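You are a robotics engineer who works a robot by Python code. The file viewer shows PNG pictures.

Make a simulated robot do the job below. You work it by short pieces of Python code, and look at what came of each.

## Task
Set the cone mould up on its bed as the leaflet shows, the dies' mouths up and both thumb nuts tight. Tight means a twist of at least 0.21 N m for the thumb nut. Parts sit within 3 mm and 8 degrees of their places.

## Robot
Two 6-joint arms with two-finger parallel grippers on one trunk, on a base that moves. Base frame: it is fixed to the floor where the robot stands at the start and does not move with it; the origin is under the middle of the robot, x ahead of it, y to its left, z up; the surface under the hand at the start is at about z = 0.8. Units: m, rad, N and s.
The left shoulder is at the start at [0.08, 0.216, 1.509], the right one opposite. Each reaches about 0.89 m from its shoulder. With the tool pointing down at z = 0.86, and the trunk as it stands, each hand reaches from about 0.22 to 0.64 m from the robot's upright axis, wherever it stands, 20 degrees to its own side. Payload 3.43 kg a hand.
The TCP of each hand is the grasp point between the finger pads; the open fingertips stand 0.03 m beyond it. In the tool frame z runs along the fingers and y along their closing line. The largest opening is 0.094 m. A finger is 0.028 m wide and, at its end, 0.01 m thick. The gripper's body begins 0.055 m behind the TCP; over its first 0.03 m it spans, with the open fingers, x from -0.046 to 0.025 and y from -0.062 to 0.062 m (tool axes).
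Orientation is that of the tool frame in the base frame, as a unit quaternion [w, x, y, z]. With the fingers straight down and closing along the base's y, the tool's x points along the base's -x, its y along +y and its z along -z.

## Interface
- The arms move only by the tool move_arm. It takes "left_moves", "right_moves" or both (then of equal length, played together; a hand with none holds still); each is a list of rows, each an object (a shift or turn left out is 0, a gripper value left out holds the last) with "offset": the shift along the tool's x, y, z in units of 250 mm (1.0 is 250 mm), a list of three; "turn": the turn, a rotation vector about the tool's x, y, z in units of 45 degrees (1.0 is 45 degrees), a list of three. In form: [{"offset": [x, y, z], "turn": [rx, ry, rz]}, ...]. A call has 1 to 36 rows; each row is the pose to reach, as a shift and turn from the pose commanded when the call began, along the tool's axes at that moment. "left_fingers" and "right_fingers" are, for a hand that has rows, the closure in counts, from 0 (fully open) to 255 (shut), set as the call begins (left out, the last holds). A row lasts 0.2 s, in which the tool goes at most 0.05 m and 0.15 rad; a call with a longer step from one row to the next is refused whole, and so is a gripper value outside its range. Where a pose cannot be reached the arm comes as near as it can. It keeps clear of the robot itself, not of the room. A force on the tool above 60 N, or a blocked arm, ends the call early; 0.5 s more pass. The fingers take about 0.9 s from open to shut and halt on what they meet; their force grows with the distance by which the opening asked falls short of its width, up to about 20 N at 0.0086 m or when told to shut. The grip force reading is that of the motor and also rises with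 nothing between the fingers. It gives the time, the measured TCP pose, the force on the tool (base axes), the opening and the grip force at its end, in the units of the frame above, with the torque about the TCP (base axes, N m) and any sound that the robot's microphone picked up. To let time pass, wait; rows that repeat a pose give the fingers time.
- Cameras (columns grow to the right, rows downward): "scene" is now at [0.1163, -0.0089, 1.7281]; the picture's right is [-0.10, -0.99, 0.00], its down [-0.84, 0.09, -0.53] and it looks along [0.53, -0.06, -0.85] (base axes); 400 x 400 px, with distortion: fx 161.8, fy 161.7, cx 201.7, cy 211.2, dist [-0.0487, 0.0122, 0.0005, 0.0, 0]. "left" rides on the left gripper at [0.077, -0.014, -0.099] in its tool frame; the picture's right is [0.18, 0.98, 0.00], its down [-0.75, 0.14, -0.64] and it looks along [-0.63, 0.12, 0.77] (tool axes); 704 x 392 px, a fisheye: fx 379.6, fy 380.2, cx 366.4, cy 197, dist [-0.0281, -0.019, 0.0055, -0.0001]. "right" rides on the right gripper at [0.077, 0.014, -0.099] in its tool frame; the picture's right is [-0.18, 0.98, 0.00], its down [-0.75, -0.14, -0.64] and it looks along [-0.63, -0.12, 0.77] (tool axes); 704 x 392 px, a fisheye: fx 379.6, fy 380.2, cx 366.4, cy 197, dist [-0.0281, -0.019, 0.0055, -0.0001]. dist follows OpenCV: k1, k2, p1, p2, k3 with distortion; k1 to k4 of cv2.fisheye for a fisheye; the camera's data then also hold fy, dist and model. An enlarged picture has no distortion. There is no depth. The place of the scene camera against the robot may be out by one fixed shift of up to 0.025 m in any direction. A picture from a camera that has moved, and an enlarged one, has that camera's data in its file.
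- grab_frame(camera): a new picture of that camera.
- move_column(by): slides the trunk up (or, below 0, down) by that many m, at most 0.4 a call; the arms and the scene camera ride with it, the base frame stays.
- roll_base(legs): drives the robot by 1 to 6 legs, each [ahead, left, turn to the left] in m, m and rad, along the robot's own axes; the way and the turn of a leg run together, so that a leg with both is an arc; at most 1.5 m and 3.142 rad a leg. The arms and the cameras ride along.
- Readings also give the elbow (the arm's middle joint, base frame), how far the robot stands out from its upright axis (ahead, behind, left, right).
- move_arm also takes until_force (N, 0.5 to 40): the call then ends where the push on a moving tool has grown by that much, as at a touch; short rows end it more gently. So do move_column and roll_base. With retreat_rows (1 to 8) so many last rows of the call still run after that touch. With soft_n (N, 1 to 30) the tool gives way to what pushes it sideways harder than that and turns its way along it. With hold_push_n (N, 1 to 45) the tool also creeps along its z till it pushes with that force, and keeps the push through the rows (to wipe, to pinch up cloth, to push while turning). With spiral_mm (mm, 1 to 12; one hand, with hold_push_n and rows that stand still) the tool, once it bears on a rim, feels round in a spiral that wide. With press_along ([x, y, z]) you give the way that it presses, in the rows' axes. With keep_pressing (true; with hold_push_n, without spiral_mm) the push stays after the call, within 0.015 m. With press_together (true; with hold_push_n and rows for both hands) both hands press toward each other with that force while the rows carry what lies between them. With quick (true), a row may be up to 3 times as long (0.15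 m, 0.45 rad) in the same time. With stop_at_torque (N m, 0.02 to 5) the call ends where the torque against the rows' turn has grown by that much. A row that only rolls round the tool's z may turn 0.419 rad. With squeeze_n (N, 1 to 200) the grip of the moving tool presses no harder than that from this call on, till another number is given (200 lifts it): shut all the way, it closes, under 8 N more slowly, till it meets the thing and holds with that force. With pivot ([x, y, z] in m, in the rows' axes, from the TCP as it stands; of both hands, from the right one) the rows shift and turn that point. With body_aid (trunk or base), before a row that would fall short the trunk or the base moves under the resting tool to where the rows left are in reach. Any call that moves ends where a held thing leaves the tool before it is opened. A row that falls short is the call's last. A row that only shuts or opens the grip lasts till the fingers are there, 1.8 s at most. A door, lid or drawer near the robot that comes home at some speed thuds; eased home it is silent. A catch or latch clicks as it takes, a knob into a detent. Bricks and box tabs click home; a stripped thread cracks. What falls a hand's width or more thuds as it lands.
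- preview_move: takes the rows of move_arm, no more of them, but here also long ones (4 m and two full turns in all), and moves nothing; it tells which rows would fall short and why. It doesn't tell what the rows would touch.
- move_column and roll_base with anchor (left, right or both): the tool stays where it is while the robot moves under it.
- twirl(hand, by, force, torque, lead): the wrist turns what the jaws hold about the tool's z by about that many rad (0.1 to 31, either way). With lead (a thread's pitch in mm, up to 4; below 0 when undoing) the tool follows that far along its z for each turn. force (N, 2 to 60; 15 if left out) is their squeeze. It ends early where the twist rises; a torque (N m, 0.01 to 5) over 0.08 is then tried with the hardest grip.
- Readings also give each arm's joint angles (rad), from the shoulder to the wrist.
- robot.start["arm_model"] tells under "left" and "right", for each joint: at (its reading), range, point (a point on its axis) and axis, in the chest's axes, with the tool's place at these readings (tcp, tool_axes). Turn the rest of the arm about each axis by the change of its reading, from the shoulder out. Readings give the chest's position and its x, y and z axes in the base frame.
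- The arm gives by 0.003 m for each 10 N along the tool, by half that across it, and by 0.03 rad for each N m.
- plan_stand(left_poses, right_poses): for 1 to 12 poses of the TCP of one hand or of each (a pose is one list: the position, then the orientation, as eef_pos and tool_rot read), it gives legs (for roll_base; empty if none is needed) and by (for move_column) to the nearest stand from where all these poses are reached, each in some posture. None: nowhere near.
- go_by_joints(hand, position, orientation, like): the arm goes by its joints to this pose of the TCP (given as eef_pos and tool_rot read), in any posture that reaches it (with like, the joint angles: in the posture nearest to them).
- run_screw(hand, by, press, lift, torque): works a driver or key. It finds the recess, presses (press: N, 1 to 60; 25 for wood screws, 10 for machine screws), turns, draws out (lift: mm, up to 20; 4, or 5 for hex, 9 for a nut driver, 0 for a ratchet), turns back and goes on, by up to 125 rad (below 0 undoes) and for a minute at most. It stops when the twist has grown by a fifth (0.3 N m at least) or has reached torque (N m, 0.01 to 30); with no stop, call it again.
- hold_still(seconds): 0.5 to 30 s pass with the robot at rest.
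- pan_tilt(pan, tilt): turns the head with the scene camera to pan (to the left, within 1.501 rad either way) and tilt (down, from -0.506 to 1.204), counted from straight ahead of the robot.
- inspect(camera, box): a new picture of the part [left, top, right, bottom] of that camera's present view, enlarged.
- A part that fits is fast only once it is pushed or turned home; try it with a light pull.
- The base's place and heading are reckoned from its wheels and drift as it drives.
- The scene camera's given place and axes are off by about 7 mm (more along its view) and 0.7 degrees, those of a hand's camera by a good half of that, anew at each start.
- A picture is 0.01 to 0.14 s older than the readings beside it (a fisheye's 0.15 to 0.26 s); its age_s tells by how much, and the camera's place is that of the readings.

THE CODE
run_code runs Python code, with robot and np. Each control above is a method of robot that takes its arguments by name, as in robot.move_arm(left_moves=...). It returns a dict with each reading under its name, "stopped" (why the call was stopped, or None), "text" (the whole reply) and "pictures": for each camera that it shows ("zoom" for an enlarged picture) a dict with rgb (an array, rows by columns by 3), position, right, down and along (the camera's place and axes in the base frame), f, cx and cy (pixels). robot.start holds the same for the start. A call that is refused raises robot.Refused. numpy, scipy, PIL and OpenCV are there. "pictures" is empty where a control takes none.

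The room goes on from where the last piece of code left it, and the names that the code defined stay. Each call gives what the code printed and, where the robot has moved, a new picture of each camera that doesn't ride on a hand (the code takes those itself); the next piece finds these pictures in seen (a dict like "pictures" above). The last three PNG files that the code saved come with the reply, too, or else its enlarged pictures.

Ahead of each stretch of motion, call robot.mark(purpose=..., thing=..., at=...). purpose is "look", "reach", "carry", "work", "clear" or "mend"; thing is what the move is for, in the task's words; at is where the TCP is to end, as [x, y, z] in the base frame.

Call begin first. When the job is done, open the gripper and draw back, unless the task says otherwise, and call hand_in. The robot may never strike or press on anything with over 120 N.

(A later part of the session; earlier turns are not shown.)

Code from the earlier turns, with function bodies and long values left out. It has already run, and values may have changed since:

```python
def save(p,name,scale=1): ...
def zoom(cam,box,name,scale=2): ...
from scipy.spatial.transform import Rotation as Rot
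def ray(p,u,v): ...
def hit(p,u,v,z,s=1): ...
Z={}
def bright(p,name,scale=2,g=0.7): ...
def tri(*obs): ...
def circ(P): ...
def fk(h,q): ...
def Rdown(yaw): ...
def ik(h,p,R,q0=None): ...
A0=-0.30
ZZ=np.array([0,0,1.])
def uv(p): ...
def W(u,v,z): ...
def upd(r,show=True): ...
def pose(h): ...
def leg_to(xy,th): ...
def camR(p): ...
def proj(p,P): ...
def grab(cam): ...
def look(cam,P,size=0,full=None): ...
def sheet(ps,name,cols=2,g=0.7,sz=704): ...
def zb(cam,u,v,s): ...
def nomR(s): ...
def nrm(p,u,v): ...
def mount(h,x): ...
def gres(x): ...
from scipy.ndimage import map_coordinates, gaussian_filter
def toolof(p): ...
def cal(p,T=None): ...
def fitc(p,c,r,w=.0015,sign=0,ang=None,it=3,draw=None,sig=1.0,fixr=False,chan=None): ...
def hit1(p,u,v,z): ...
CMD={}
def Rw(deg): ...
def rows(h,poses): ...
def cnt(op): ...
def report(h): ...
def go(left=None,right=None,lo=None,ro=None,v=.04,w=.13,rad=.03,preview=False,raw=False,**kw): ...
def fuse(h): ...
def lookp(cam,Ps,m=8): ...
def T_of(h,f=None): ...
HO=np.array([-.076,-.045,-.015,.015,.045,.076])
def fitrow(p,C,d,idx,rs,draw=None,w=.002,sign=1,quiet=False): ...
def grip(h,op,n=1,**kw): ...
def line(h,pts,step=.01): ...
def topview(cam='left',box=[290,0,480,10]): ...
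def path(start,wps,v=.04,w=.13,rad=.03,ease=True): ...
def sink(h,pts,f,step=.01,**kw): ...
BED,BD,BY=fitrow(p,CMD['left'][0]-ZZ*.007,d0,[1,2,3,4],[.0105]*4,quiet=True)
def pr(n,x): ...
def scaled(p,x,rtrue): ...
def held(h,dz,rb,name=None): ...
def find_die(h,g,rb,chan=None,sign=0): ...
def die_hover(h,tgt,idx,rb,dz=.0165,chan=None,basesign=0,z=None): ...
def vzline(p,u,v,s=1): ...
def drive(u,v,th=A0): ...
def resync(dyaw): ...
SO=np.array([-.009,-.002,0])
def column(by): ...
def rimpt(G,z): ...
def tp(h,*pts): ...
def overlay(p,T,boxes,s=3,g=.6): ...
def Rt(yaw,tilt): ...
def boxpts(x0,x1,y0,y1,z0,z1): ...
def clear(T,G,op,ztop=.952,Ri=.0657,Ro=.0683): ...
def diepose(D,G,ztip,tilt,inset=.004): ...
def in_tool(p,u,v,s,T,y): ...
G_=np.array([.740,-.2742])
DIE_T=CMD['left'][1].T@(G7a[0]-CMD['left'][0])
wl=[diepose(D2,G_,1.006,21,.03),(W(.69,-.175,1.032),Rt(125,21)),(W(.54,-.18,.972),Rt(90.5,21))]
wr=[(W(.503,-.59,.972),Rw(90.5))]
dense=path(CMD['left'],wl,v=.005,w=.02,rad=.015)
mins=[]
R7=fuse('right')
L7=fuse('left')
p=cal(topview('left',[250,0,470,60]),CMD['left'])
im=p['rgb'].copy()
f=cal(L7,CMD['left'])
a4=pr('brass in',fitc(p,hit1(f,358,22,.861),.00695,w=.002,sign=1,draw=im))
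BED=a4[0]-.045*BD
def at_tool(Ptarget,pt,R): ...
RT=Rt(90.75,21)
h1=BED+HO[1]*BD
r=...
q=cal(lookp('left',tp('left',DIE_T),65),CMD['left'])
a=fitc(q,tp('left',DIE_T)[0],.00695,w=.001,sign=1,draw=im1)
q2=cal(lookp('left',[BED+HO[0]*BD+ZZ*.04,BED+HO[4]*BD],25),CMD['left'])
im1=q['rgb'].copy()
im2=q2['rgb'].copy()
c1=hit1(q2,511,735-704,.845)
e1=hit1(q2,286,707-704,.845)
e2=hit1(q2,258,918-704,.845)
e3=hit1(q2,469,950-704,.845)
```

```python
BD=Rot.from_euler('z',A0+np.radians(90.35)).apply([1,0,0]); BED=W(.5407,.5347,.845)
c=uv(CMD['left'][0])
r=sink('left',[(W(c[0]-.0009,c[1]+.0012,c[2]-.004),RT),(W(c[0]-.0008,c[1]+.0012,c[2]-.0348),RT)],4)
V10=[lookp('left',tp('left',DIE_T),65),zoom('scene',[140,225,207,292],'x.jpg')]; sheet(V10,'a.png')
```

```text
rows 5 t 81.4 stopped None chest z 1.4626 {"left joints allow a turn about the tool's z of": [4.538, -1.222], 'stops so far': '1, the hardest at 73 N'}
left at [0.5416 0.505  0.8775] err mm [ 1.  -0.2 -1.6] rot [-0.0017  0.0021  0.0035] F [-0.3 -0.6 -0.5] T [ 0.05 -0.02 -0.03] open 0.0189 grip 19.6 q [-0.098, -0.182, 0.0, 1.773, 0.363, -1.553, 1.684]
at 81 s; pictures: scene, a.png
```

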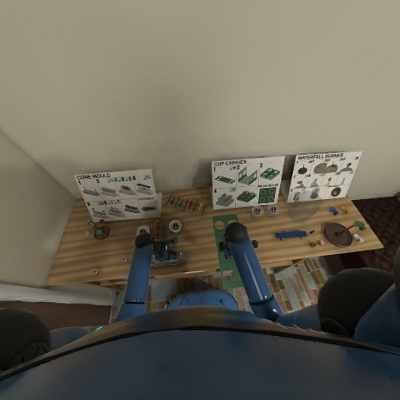

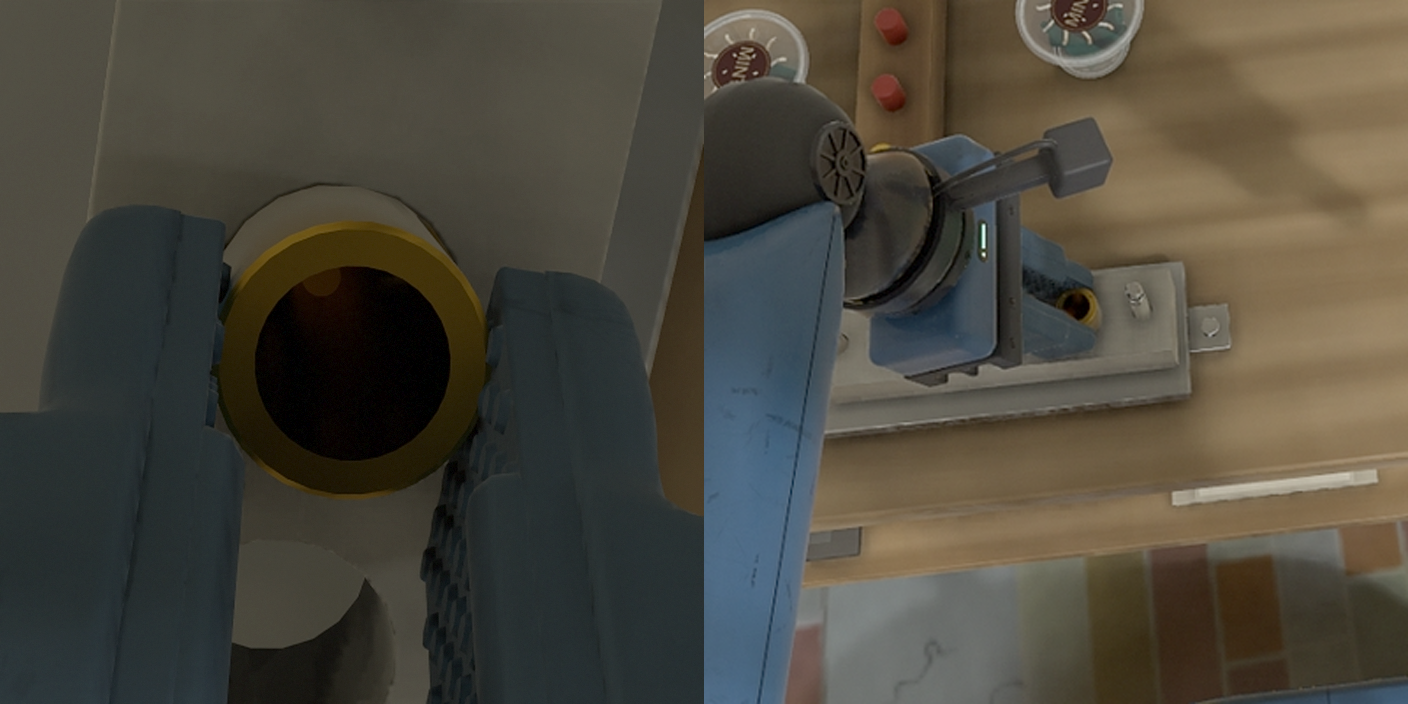

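```python
robot.mark(purpose='clear',thing='brass die',at=W(.553,.775,.96).tolist())
r=grip('left',.046)
RY=Rw(90.35); c=uv(CMD['left'][0]); t=uv(BED+HO[2]*BD)
wl=[(W(c[0],c[1]+.005,.935),RT),(W(.553,.775,.96),Rw(0))]
wr=[(W(t[0]-.003,t[1]-.02,.972),RY),(W(t[0],t[1]+.0005,.95),RY),(W(t[0],t[1]+.0005,.914),RY)]
r=go(left=wl,right=wr,rad=.015,preview=True)
if 'every row' in r['text']:
    robot.mark(purpose='carry',thing='black die',at=W(t[0],t[1],.877).tolist())
    r=go(left=wl,right=wr,rad=.015)
    q,im,a=held('right',.0163,.00574); pr('die top',a)
    p=cal(topview('right',[215,0,485,60]),CMD['right']); im1=p['rgb'].copy()
    b1=pr('brass',fitc(p,BED+HO[1]*BD+ZZ*.016,.00697,w=.004,sign=1,draw=im1,it=6)); print('scaled',uv(scaled(p,b1,.00697)))
    s0=pr('stud',fitc(p,b1[0]-.031*BD+ZZ*.024,.003,w=.0008,draw=im1))
    lv=cal(lookp('left',[BED+HO[0]*BD,BED+HO[5]*BD+ZZ*.04],20),CMD['left'])
    sheet([im,im1,lv],'a.png')
```

```text
grip t 82.2 None {'left_mean force': [-0.05, -0.18, -0.31], 'right_mean force': [0.0, 0.03, -0.9], 'stops so far': '1, the hardest at 73 N'}
left at [0.5414 0.5049 0.8776] err mm [ 0.9 -0.3 -1.5] rot [-0.0017  0.0021  0.0035] F [ 0.3 -0.1 -0.5] T [ 0.    0.   -0.03] open 0.0457 grip 0.0 q [-0.098, -0.182, 0.0, 1.773, 0.365, -1.553, 1.684]
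18 every row is in reach
rows 18 t 85.8 stopped None chest z 1.4626 {'left_mean force': [-0.15, 0.22, 0.4], 'right_mean force': [0.15, 0.32, -1.32], "left joints allow a turn about the tool's z of": [2.443, -3.491], "right joints allow a turn about the tool's z of": [3.665, -2.269], 'stops so far': '1, the hardest at 73 N'}
left at [0.552  0.7761 0.9592] err mm [-1.   1.1 -0.8] rot [0.002  0.0003 0.0009] F [-1.1  0.9 -0.3] T [-0.02 -0.02 -0.01] open 0.0457 grip 0.1 q [0.51, -0.014, 0.0, 1.904, -0.003, -1.89, -0.511]
right at [0.5413 0.5217 0.9149] err mm [0.5 1.5 0.9] rot [ 0.0032 -0.0024  0.0001] F [0.4 0.2 0. ] T [ 0.02 -0.04  0.03] open 0.0194 grip 19.8 q [-0.876, 0.262, 0.0, 1.417, 0.0, -1.674, -0.7]
bore [ -0.0046  -0.6351 -16.3   ] (0.00575, 2e-05) scaled [ -0.0355  -0.7597 -16.1089]
die top [0.5408 0.5196 0.8977] (0.00575, 2e-05)
brass [0.5392 0.4885 0.861 ] (0.00829, 0.00018)
scaled [0.5366 0.482  0.8843]
stud [0.5397 0.457  0.885 ] (0.00349, 0.00015)
at 86 s; pictures: scene, a.png
```

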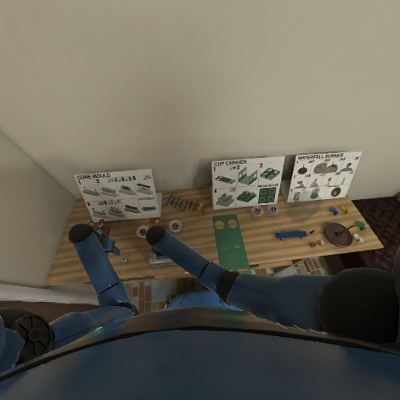

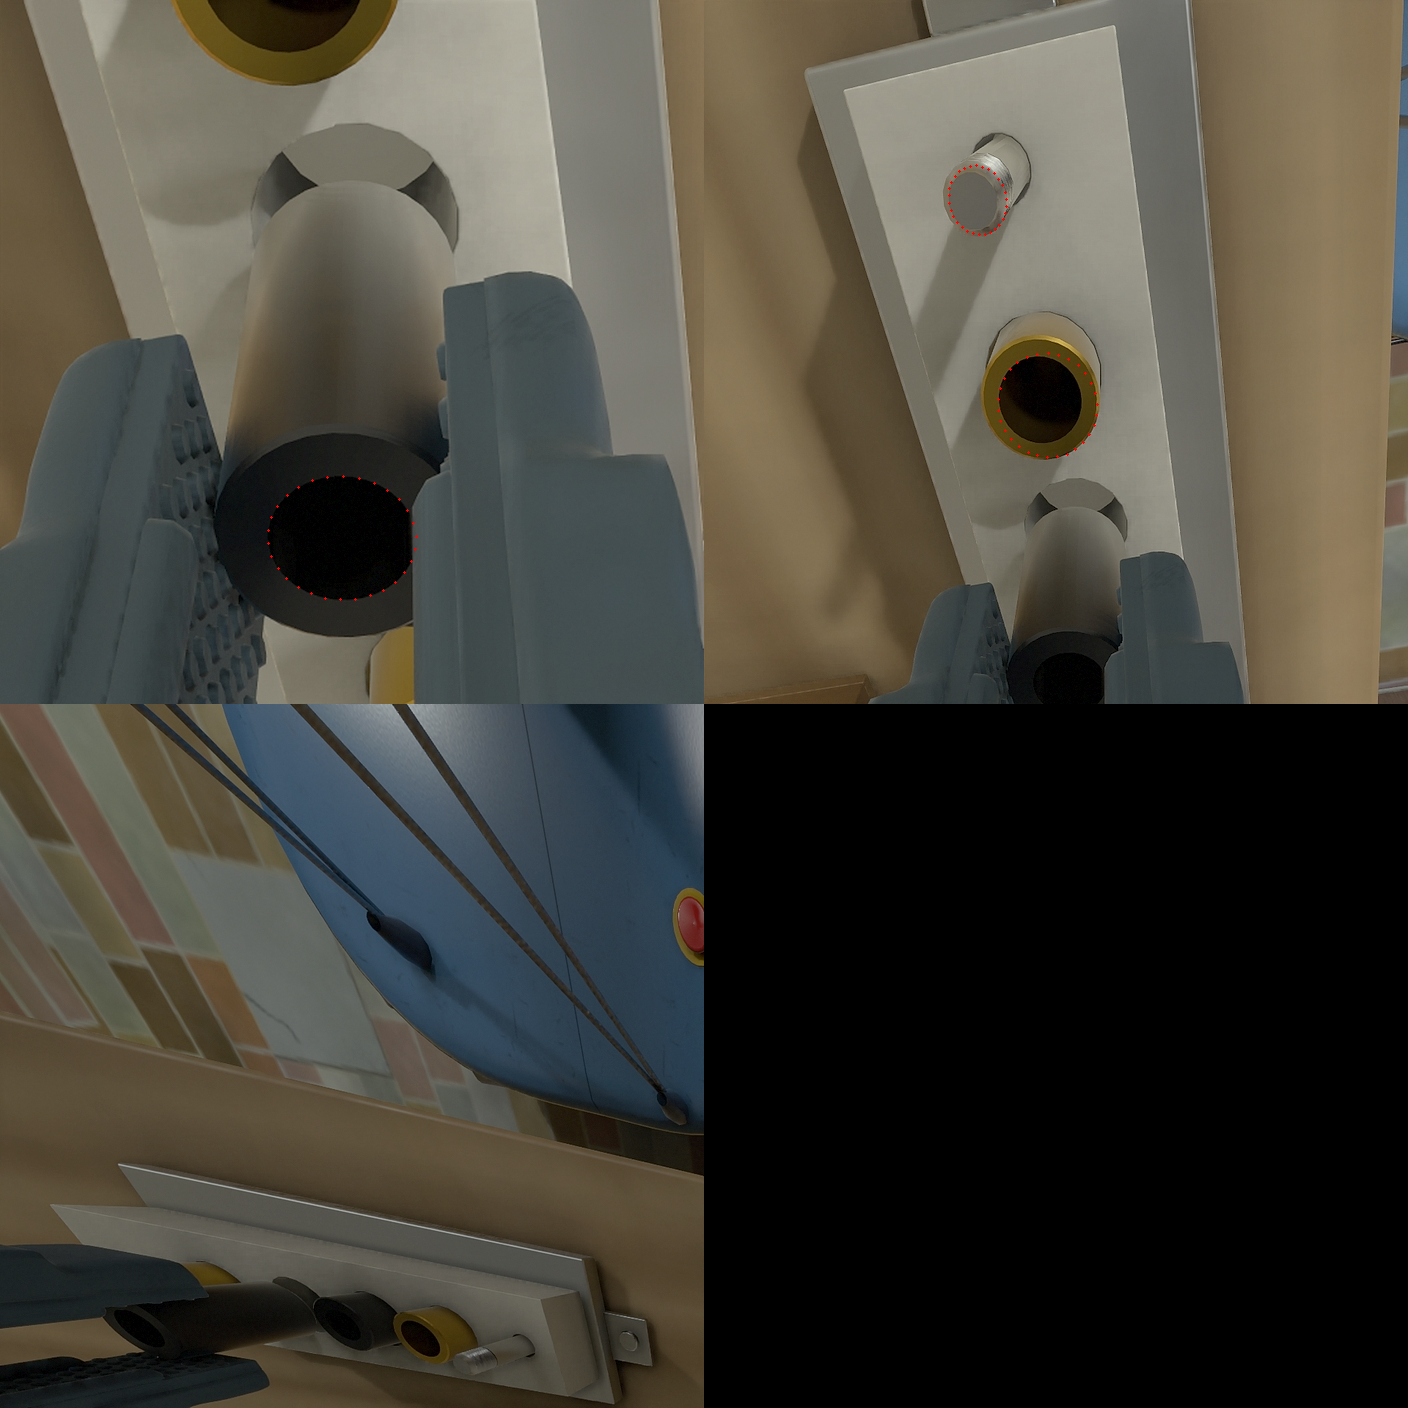

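```python
im=q['rgb'].copy(); im1=p['rgb'].copy()
for z in(.843,.844,.845):
    ca,cb=hit1(p,844-704,91,z),hit1(p,1115-704,26,z); print(z,'corners',uv(ca),uv(cb),np.linalg.norm(ca-cb))
    c,rr,e=circ([uv(hit1(q,u,v,z)) for u,v in[(250,215),(258,180),(282,149),(320,128),(360,123),(400,134),(434,161),(452,190),(459,222)]]); print('  hole',c,rr,e)
b1=pr('brass',fitc(p,hit1(p,1040-704,399,.86),.00697,w=.001,sign=1,draw=im1)); print('scaled',uv(scaled(p,b1,.00697)))
s0=pr('stud',fitc(p,hit1(p,975-704,200,.884),.003,w=.0004,draw=im1))
c,rr,e=circ([uv(hit1(q,u,v,.8522)) for u,v in[(255,252),(266,225),(290,200),(318,185),(355,180),(399,191),(430,215),(448,245)]]); print('die base',c,rr,e)
bb=pr('die base',fitc(q,W(*c,.8522),.01,w=.0005,sign=0,ang=np.arange(195,345,2),draw=im,fixr=True))
hh=pr('hole',fitc(q,hit1(q,355,218,.844),.01045,w=.0006,sign=1,ang=np.arange(170,365,2),draw=im))
sheet([im,im1],'a.png')
```

```text
0.843 corners [0.5617 0.443  0.843 ] [0.5198 0.443  0.843 ] 0.04192845025313062
  hole [0.5407 0.5181] 0.01065 4e-05
0.844 corners [0.5615 0.4431 0.844 ] [0.5198 0.443  0.844 ] 0.041673673397849074
  hole [0.5406 0.5177] 0.01059 4e-05
0.845 corners [0.5612 0.4431 0.845 ] [0.5198 0.443  0.845 ] 0.04141889654256741
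  hole [0.5405 0.5172] 0.01052 4e-05
brass [0.5404 0.4876 0.86  ] (0.0069, 1e-05)
scaled [0.5405 0.488  0.8585]
stud [0.5405 0.457  0.884 ] (0.00298, 4e-05)
die base [0.5408 0.5192] 0.00984 2e-05
die base [0.5408 0.5194 0.8522] (0.01, 2e-05)
hole [0.5405 0.5176 0.844 ] (0.01059, 5e-05)
at 86 s; pictures: a.png
```

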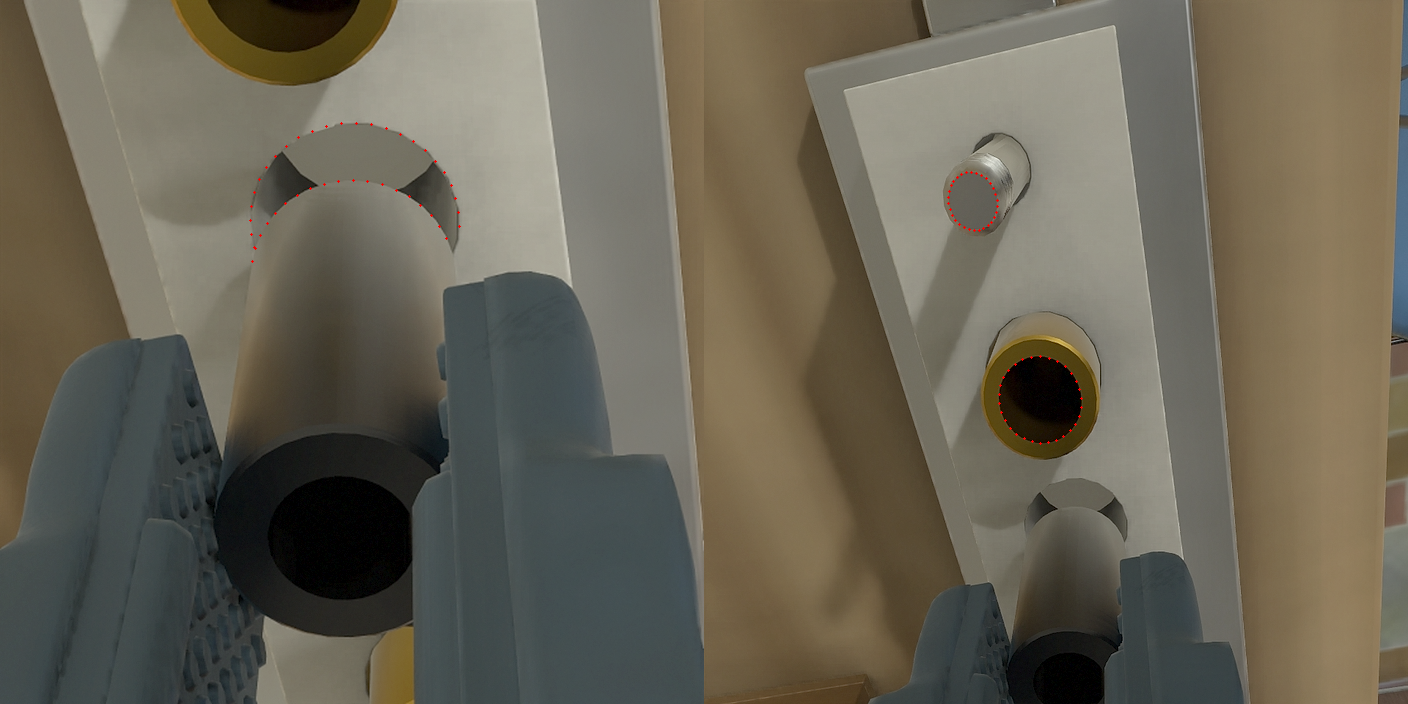

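```python
c=uv(CMD['right'][0])
r=sink('right',[(W(c[0]-.0001,c[1]-.0014,.909),RY),(W(c[0]-.0001,c[1]-.0014,.873),RY)],4)
V10=[lookp('right',[CMD['right'][0]-ZZ*.03],60),lookp('left',[BED+HO[2]*BD,BED+HO[5]*BD+ZZ*.04],20)]; sheet(V10,'a.png')
Z['s11']=zoom('scene',[262,200,329,267],'b.png',2)
```

```text
rows 5 t 88.2 stopped stopped in row 5 (right hand): the force on the tool changed by as much as was asked; the commanded pose now lies on the row's line, as far along as the tool got chest z 1.4626 {"right joints allow a turn about the tool's z of": [3.665, -2.269], 'stops so far': '1, the hardest at 73 N', 'stopped in row 5 (right hand)': "the force on the tool changed by as much as was asked; the commanded pose now lies on the row's line, as far along as the tool got"}
right at [0.5416 0.5209 0.8767] err mm [1.  2.1 3.7] rot [ 0.0032 -0.0024  0.0001] F [ 0.9 -0.1 -0.1] T [-0.02 -0.02 -0.01] open 0.0194 grip 19.7 q [-0.873, 0.267, 0.0, 1.29, 0.0, -1.552, -0.703]
cmd now [0.5407 0.5188 0.8758]
at 88 s; pictures: scene, a.png, b.png
```

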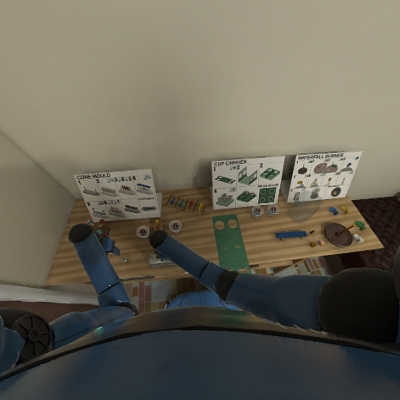

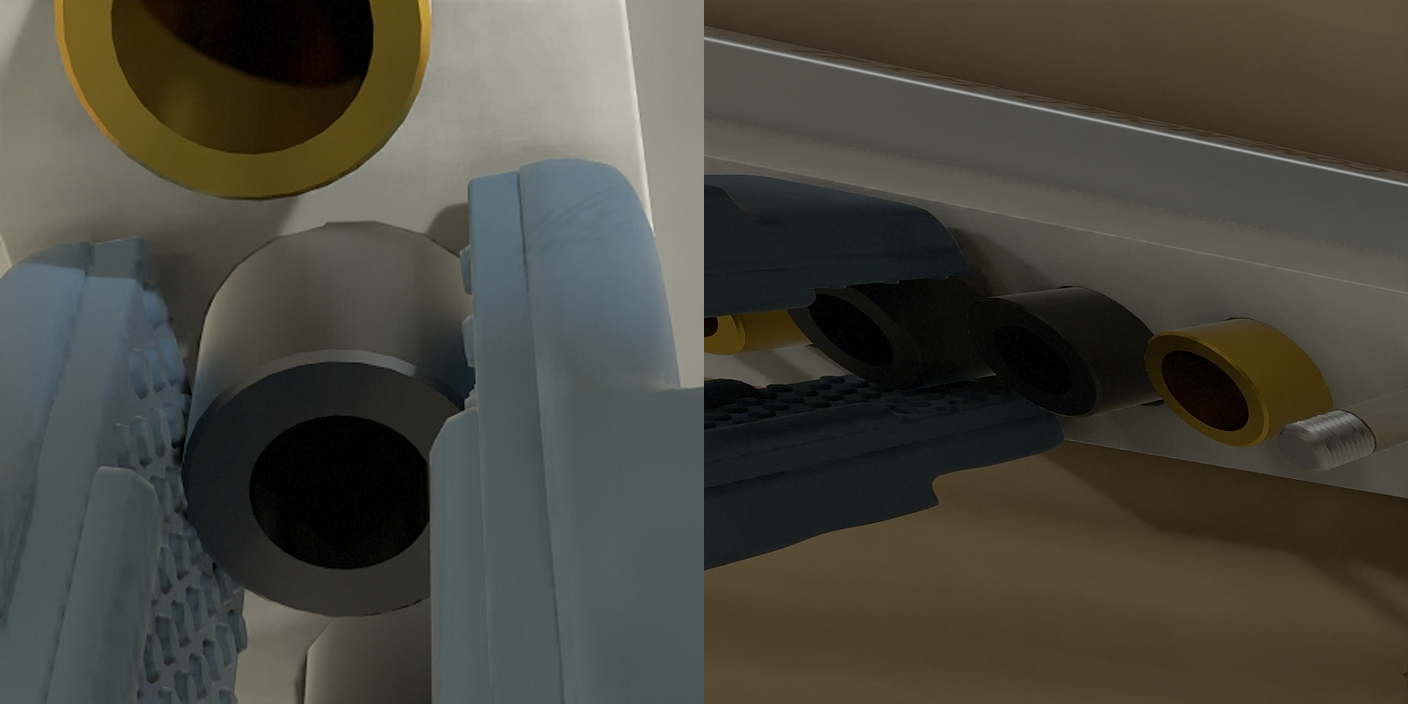

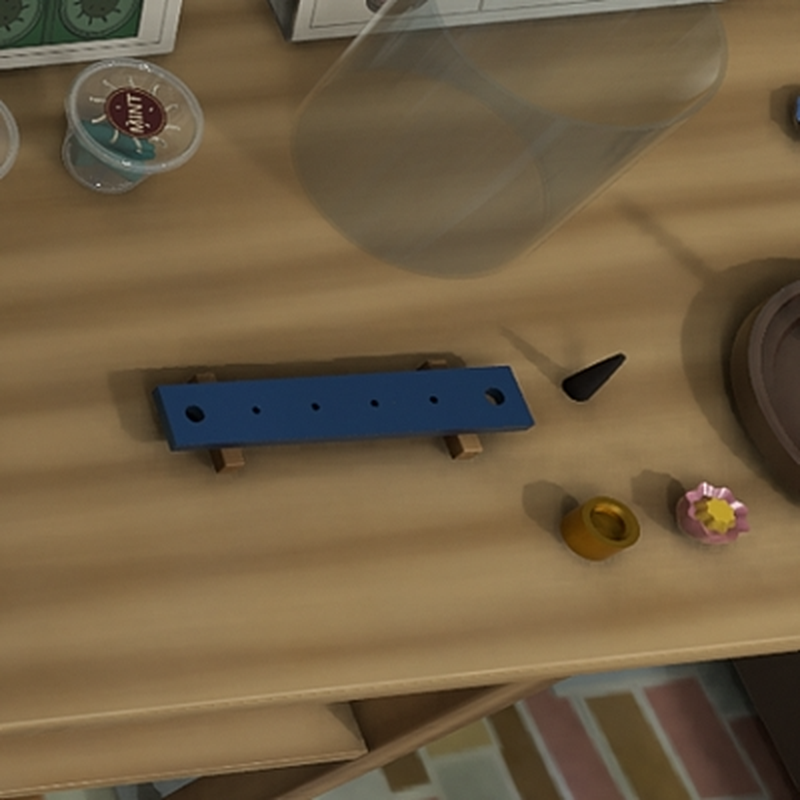

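```python
hs=[uv(hit(Z['s11'],u,v,.82,2))+SO for u,v in[(494,397),(195,413)]]; g=(hs[0]+hs[1])/2; dd=hs[1]-hs[0]; gyaw=np.degrees(np.arctan2(dd[1],dd[0])); print(g,gyaw,np.linalg.norm(dd))
robot.mark(purpose='clear',thing='black die',at=W(.54,.519,.935).tolist())
r=grip('right',.056)
c=uv(CMD['right'][0])
wr=[(W(c[0],c[1],.935),RY),(W(.55,.38,.94),RY),(W(g[0],g[1]+.03,.915),Rw(gyaw)),(W(g[0],g[1],.88),Rw(gyaw))]
r=go(right=wr+[(W(g[0],g[1],.835),Rw(gyaw))],rad=.02,v=.045,preview=True)
if 'every row' in r['text']:
    robot.mark(purpose='reach',thing='blue bar',at=W(g[0],g[1],.836).tolist())
    r=go(right=wr,rad=.02,v=.045)
    d=W(*dd)/np.linalg.norm(dd)
    p=cal(lookp('right',[W(*g)+HO[i]*d for i in(0,5)],30),CMD['right']); p2=cal(topview('right',[215,0,485,60]),CMD['right'])
    lv=cal(lookp('left',[BED+HO[1]*BD+ZZ*.02,BED+HO[5]*BD+ZZ*.04],25),CMD['left'])
    sheet([p,p2,lv],'a.png')
```

```text
[ 0.6019 -0.1807  0.82  ] 87.38305758125348 0.154784914034405
grip t 89.0 None {'left_mean force': [-0.07, 0.23, -0.07], 'right_mean force': [-0.12, 0.2, 0.21], 'stops so far': '1, the hardest at 73 N'}
right at [0.5415 0.5208 0.8764] err mm [0.8 2.  0.6] rot [ 0.0032 -0.0024  0.0001] F [-0.   0.4 -0.1] T [ 0.03 -0.01  0.04] open 0.0563 grip 0.1 q [-0.873, 0.267, 0.0, 1.288, 0.0, -1.55, -0.703]
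23 every row is in reach
rows 22 t 93.5 stopped None chest z 1.4626 {'left_mean force': [-0.22, -0.25, -0.1], 'right_mean force': [0.01, -0.19, -0.08], "right joints allow a turn about the tool's z of": [5.236, -0.698], 'stops so far': '1, the hardest at 73 N'}
right at [ 0.603  -0.1803  0.8786] err mm [ 1.1  0.4 -1.4] rot [-0.0012 -0.0016  0.0019] F [-0.3 -0.1 -0.5] T [ 0.02 -0.02  0.  ] open 0.0563 grip 0.1 q [0.796, 0.433, 0.0, 1.044, 0.002, -1.477, -2.32]
at 94 s; pictures: scene, a.png
```

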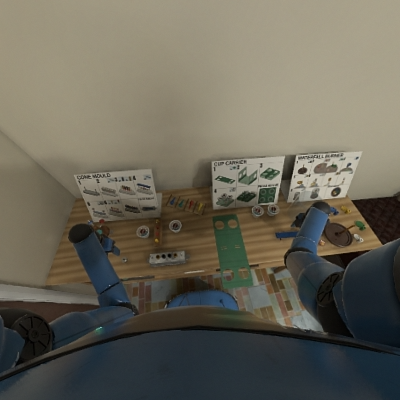

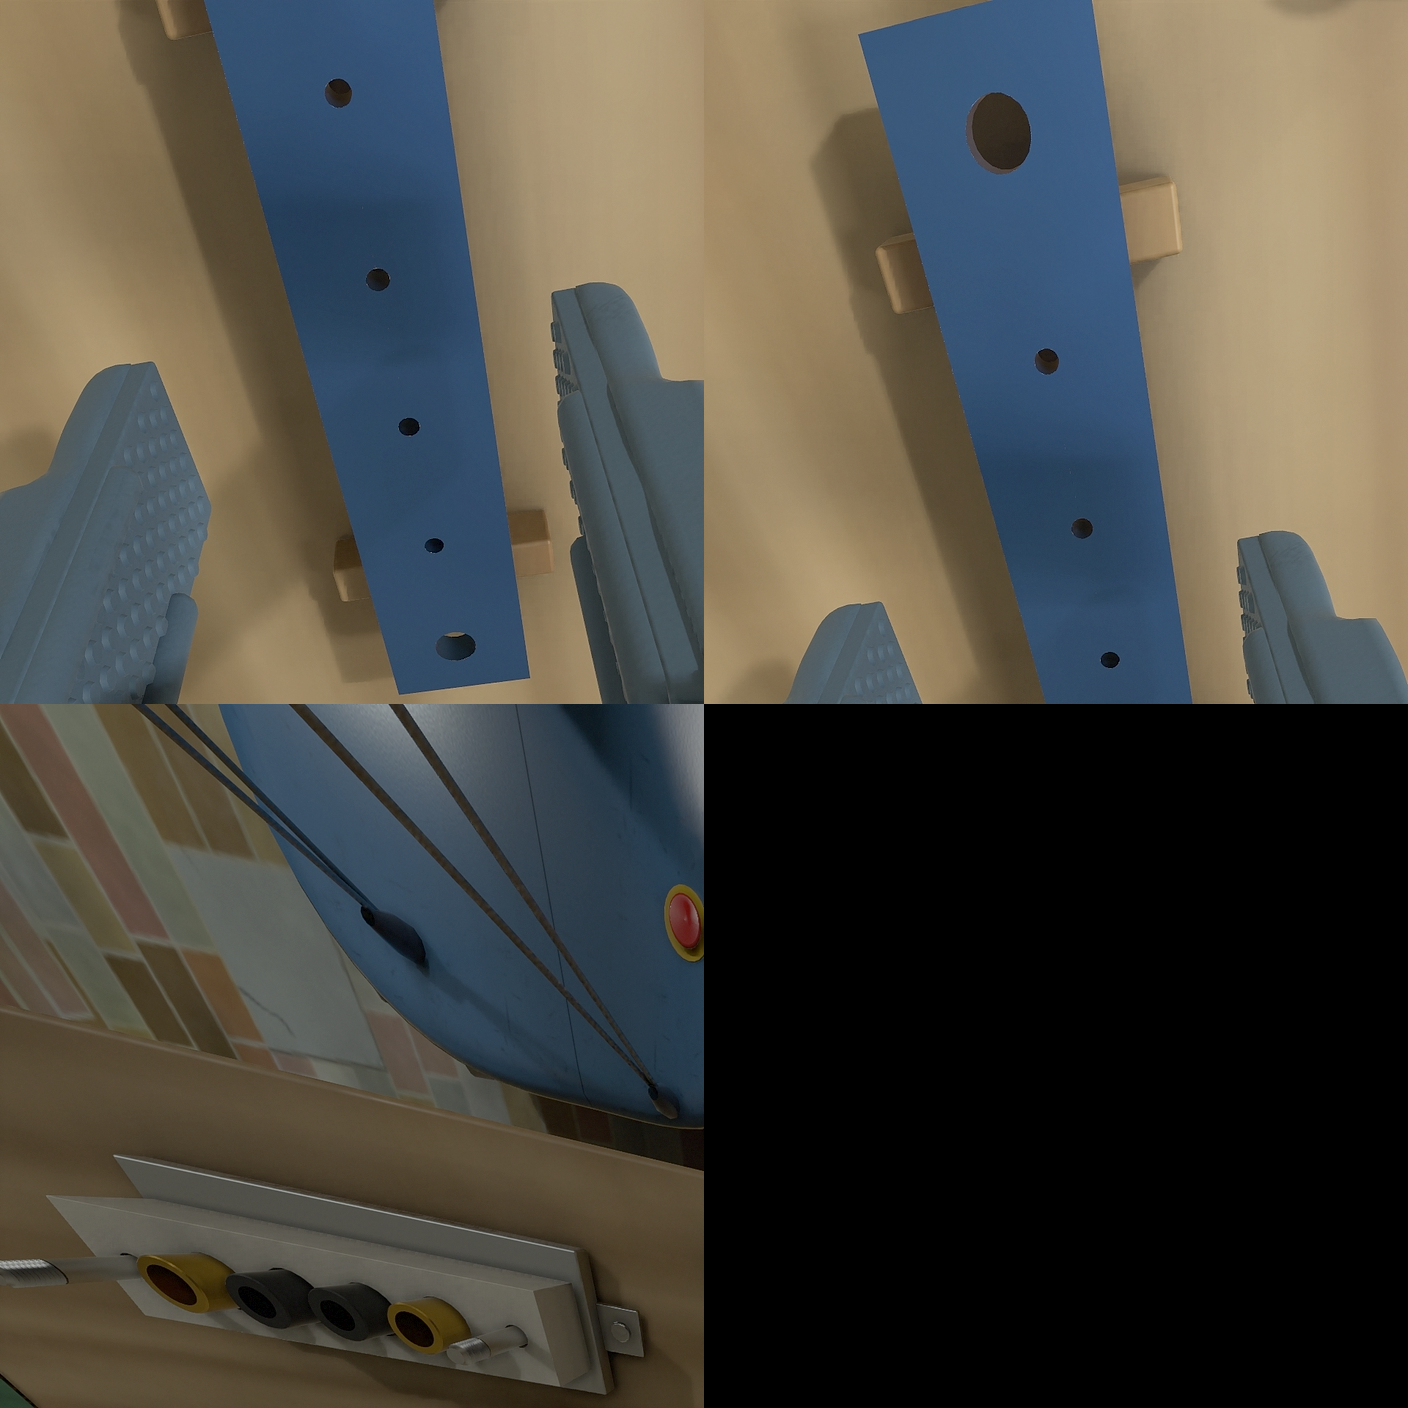

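```python
a1,a5=hit1(p,338,93,.82),hit1(p,456,646,.82); k=.121/np.linalg.norm(a5-a1); a1,a5=[p['position']+(x-p['position'])*k for x in(a1,a5)]; d=(a5-a1)/.121
C,d,y=fitrow(p,a1+.045*d,d,[1,2,3,4,5],[.0019]*4+[.0046],w=.0007)
b=uv(C); SETTLE=0
r=go(right=[(W(b[0],b[1],b[2]+.04),Rw(y)),(W(b[0],b[1],b[2]+.0155),Rw(y))],v=.025,rad=.01)
r=grip('right',0)
def barpose(quiet=True):
    P,R=CMD['right']; C=P-ZZ*.0155; d=-R[:,0]
    p=cal(lookp('right',[C+HO[i]*d for i in(1,4)],25),CMD['right']); im=p['rgb'].copy()
    C,d,y=fitrow(p,C,d,[1,2,3,4],[.0019]*4,w=.0016,draw=im,quiet=quiet); print('in hand mm',uv(C-P)*1e3); return C,d,y,im
C,d,y,im=barpose(False); sheet([im],'a.png',cols=1)
```

```text
1 [ 0.5976 -0.2177  0.8207] 0.00202 2e-05
   2 [ 0.599  -0.1876  0.8207] 0.00199 3e-05
   3 [ 0.6004 -0.1576  0.8207] 0.00199 3e-05
   4 [ 0.6017 -0.1277  0.8207] 0.00198 4e-05
   5 [ 0.6031 -0.0968  0.8207] 0.00463 7e-05
row centre [ 0.5997 -0.1727  0.8207] yaw 87.43 resid mm [0.04 0.02 0.05 0.01 0.03]
rows 4 t 94.8 stopped None chest z 1.4626 {"right joints allow a turn about the tool's z of": [5.236, -0.698], 'stops so far': '1, the hardest at 73 N'}
right at [ 0.6012 -0.1725  0.8352] err mm [ 1.6  0.2 -1. ] rot [-0.0012 -0.0016  0.001 ] F [ 1.   0.6 -0.4] T [-0.05 -0.01 -0.01] open 0.0563 grip 0.1 q [0.785, 0.456, 0.0, 0.867, 0.002, -1.321, -2.311]
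grip t 95.7 None {'left_mean force': [0.3, -0.1, -0.01], 'right_mean force': [-0.03, 0.05, 0.11], 'stops so far': '1, the hardest at 73 N'}
right at [ 0.6017 -0.1725  0.8353] err mm [ 2.   0.2 -0.9] rot [-0.0012 -0.0016  0.001 ] F [-0.6  0.   0.9] T [ 0.03 -0.01  0.02] open 0.0317 grip 20.1 q [0.785, 0.457, 0.0, 0.864, 0.0, -1.319, -2.311]
   1 [ 0.5978 -0.2177  0.8207] 0.00203 2e-05
   2 [ 0.5992 -0.1874  0.8207] 0.00203 2e-05
   3 [ 0.6005 -0.1572  0.8207] 0.00201 2e-05
   4 [ 0.6019 -0.127   0.8207] 0.002 3e-05
row centre [ 0.5997 -0.173   0.8217] yaw 87.46 resid mm [0.02 0.04 0.01 0.01]
in hand mm [  0.0113  -0.2988 -14.53  ]
at 96 s; pictures: scene, a.png
```

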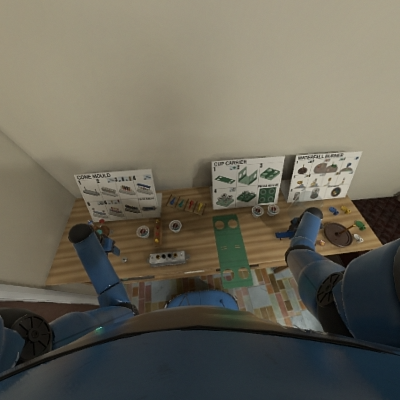

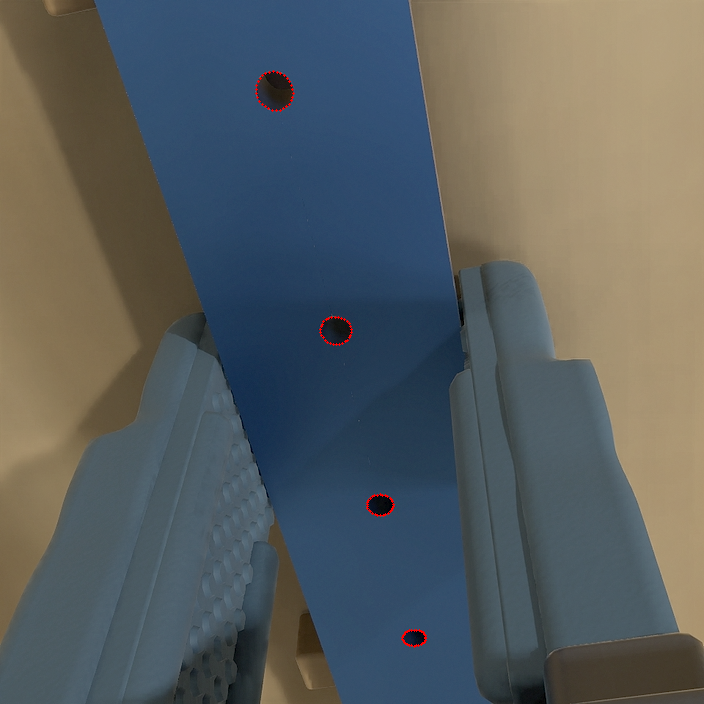

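```python
SETTLE=2
robot.mark(purpose='carry',thing='blue bar',at=W(.5403,.533,.882).tolist())
r=go(right=[(W(b[0],b[1],.88),Rw(y)),(W(.575,.08,.935),Rw(88.5)),(W(.5403,.5333,.938),RY),(W(.5403,.5333,.9125),RY)],v=.043,rad=.018)
C,d,y,im=barpose()
p=cal(topview('right',[255,0,445,10]),CMD['right']); im1=p['rgb'].copy()
h0=pr('hole0',fitc(p,C+HO[0]*d,.0046,w=.0008,sign=0,draw=im1))
lv=cal(lookp('left',[BED+HO[3]*BD+ZZ*.055,BED+HO[5]*BD],20),CMD['left'])
p2=cal(topview('right',[200,0,500,10]),CMD['right'])
sheet([im,im1,lv,p2],'a.png')
```

```text
rows 22 t 100.3 stopped None chest z 1.4629 {'left_mean force': [0.11, 0.05, 0.04], 'right_mean force': [-0.14, 0.42, -1.38], "right joints allow a turn about the tool's z of": [3.665, -2.269], 'stops so far': '1, the hardest at 73 N'}
right at [0.5404 0.5317 0.9124] err mm [ 0.1 -1.6 -0.1] rot [ 0.0053 -0.0063  0.0001] F [-0.4 -0.7 -1.3] T [0.02 0.02 0.01] open 0.0317 grip 19.6 q [-0.892, 0.286, 0.0, 1.375, 0.0, -1.655, -0.686]
row centre [0.5404 0.5327 0.8982] yaw 90.5 resid mm [0.21 0.38 0.13 0.04]
in hand mm [  0.1089  -0.6026 -14.2933]
hole0 [0.5408 0.4569 0.8982] (0.00476, 2e-05)
at 100 s; pictures: scene, a.png
```

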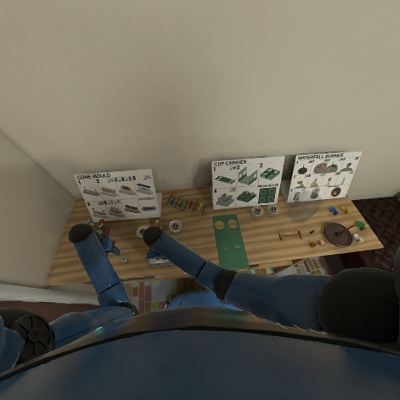

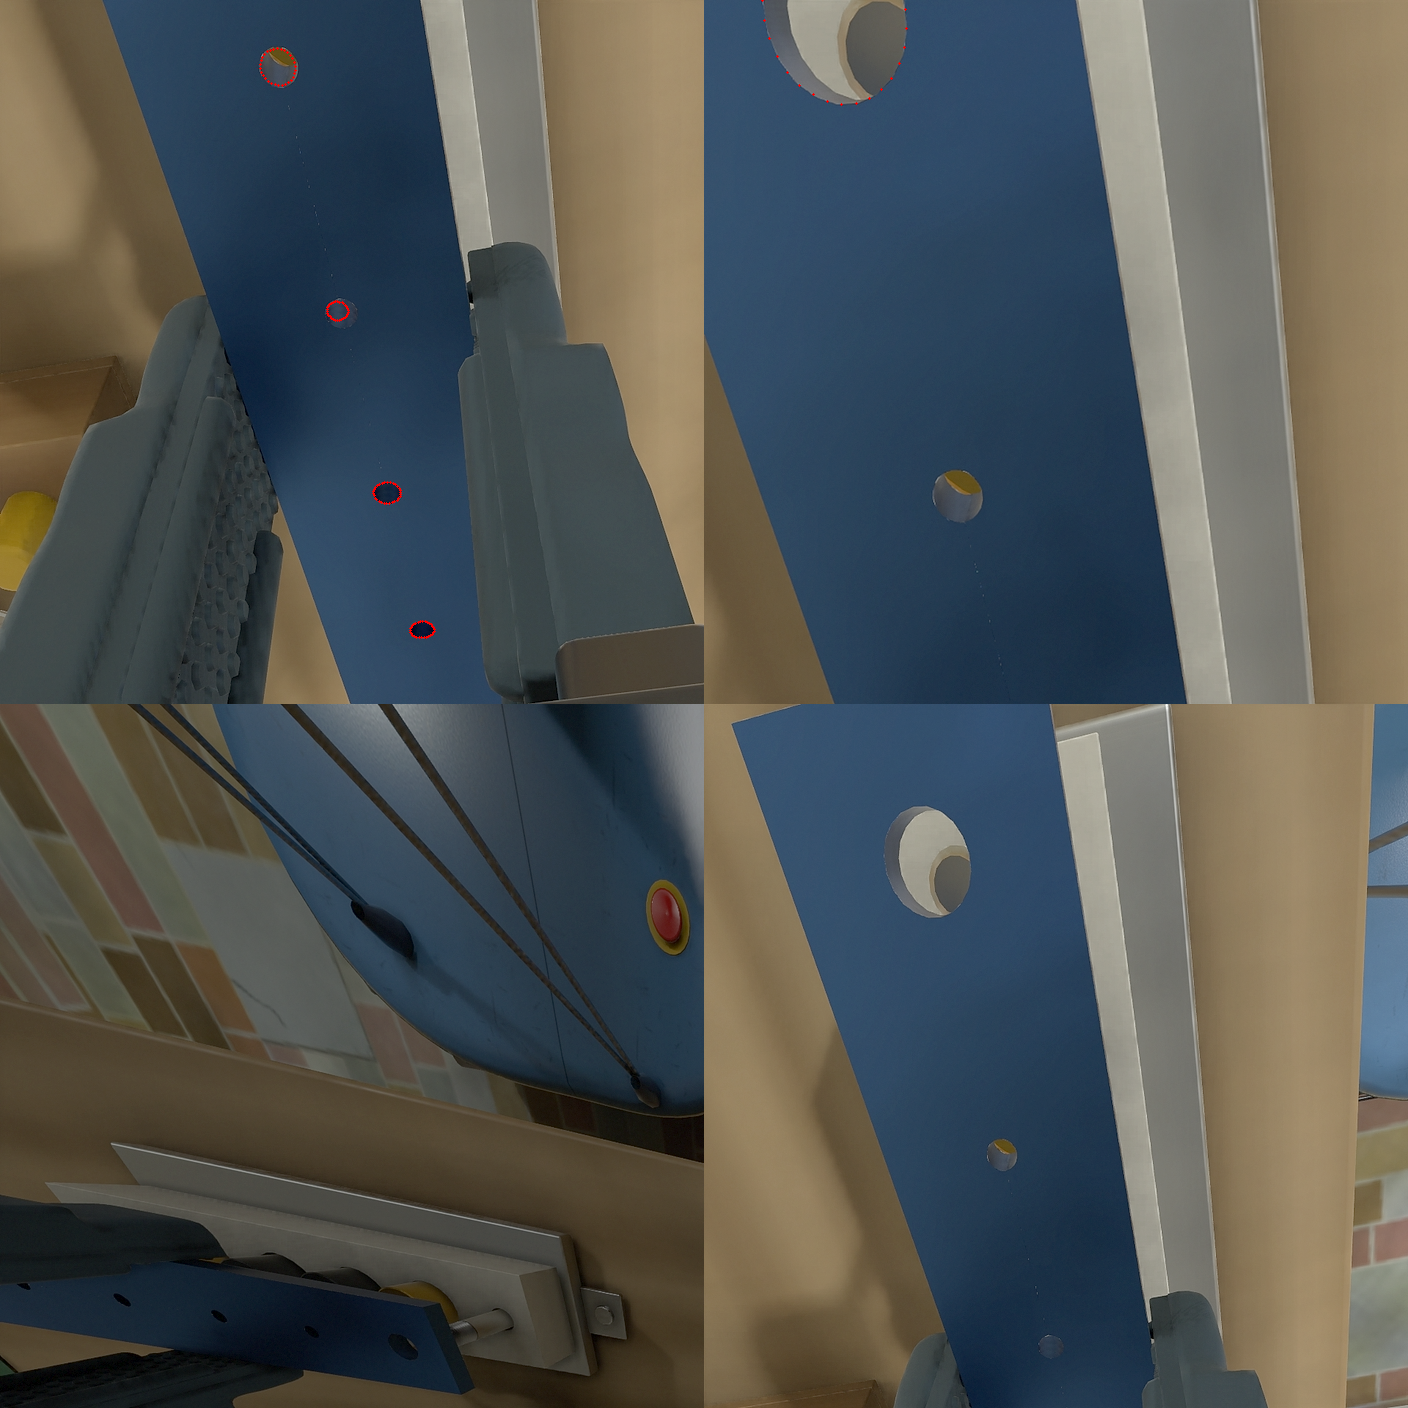

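```python
def edge_pts(p,a,b,w=4,n=30,sign=0):
    img=gaussian_filter(p['rgb'].astype(float),(1,1,0)); a=np.array(a,float); b=np.array(b,float); t=(b-a)/np.linalg.norm(b-a); nn=np.array([-t[1],t[0]]); s=np.linspace(-w,w,41); out=[]
    for k in np.linspace(0,1,n):
        q=a+(b-a)*k+s[:,None]*nn; I=np.stack([map_coordinates(img[...,j],[q[:,1],q[:,0]],order=3,mode='nearest') for j in range(3)],-1)
        G=np.linalg.norm(np.gradient(I,axis=0),axis=1); out.append(q[G.argmax()])
    return np.array(out)
def edge_line(p,a,b,z,name,v0,w=4):
    E=np.array([uv(hit1(p,*x,z)) for x in edge_pts(p,a,b,w)]); k=np.polyfit(E[:,1]-v0,E[:,0],1); print(name,'u at v0 %.4f yaw %.2f  v %.3f..%.3f  sd %.5f'%(k[1],90-np.degrees(k[0]),E[0,1],E[-1,1],np.std(E[:,0]-np.polyval(k,E[:,1]-v0))))
im2=p2['rgb'].copy()
h0=pr('hole0',fitc(p2,C+HO[0]*d,.0047,w=.0005,sign=0,draw=im2))
s0=pr('stud',fitc(p2,hit1(p2,958-704,886-704,.8825),.004,w=.0004,sign=1,ang=np.arange(-110,60,3),draw=im2,fixr=True))
s1=pr('stud flat',fitc(p2,hit1(p2,958-704,886-704,.8835),.003,w=.0004,sign=1,ang=np.arange(-110,60,3),draw=im2,fixr=True))
print('block corner',uv(hit1(p2,1099-704,733-704,.8435)))
edge_line(p2,(1100-704,45),(1168-704,580),.8435,'block',.457)
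edge_line(p2,(1174-704,20),(1220-704,680),.8135,'bed',.457,3)
edge_line(p2,(1056-704,30),(1149-704,585),.898,'bar',.457)
edge_line(lv,(70,1187-704),(530,1269-704),.8445,'L block',.61)
edge_line(lv,(5,1318-704),(450,1392-704),.899,'L bar',.61)
x5=hit1(lv,404,1346-704,.899); x2=hit1(lv,122,1299-704,.899); k=.091/np.linalg.norm(x5-x2); x5,x2=[lv['position']+(x-lv['position'])*k for x in(x5,x2)]; print(uv(x5),uv(x2))
print('stud L by left cam',uv(hit1(cal(V10[1],CMD['left']),1299-704,450,.8845)))
sheet([im2],'a.png',cols=1)
```

```text
hole0 [0.5408 0.4569 0.8982] (0.00475, 3e-05)
stud [0.54   0.4591 0.8825] (0.004, 3e-05)
stud flat [0.5402 0.4591 0.8835] (0.003, 2e-05)
block corner [0.5191 0.4447 0.8435]
block u at v0 0.5193 yaw 90.02  v 0.446..0.536  sd 0.00002
bed u at v0 0.5055 yaw 89.64  v 0.443..0.584  sd 0.00038
bar u at v0 0.5247 yaw 90.92  v 0.449..0.511  sd 0.00017
L block u at v0 0.5168 yaw 91.64  v 0.453..0.629  sd 0.00114
L bar u at v0 0.5560 yaw 90.32  v 0.467..0.617  sd 0.00053
[0.5398 0.608  0.899 ] [0.5404 0.517  0.899 ]
stud L by left cam [0.5399 0.6117 0.8845]
at 100 s; pictures: a.png
```

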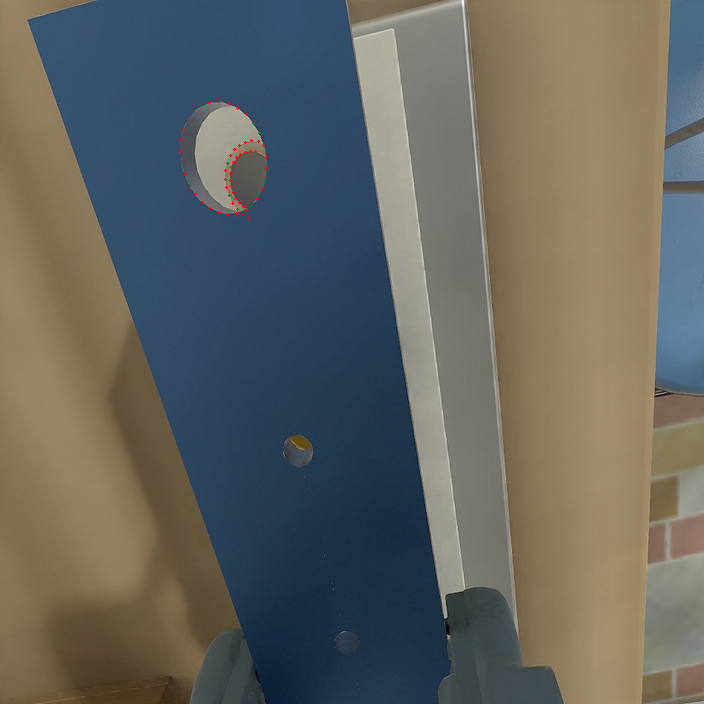

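```python
c=uv(CMD['right'][0]); RB=Rw(90.05)
r=sink('right',[(W(c[0]-.0003,c[1]+.0022,.909),RB),(W(c[0]-.0003,c[1]+.0022,.878),RB)],4)
V11=[topview('right',[200,0,500,10]),lookp('left',[BED+HO[3]*BD+ZZ*.03,BED+HO[5]*BD],20)]; sheet(V11,'a.png')
```

```text
rows 5 t 102.5 stopped stopped in row 5 (right hand): the force on the tool changed by as much as was asked; the commanded pose now lies on the row's line, as far along as the tool got chest z 1.4629 {"right joints allow a turn about the tool's z of": [3.665, -2.269], 'stops so far': '1, the hardest at 73 N', 'stopped in row 5 (right hand)': "the force on the tool changed by as much as was asked; the commanded pose now lies on the row's line, as far along as the tool got"}
right at [0.5403 0.5371 0.8828] err mm [0.3 1.6 4.8] rot [ 0.0048 -0.0036 -0.0019] F [-1.   0.4 -0.4] T [-0.01 -0.03 -0.03] open 0.0317 grip 20.2 q [-0.895, 0.302, 0.0, 1.26, 0.0, -1.555, -0.674]
cmd now [0.54   0.5355 0.8829]
at 102 s; pictures: scene, a.png
```

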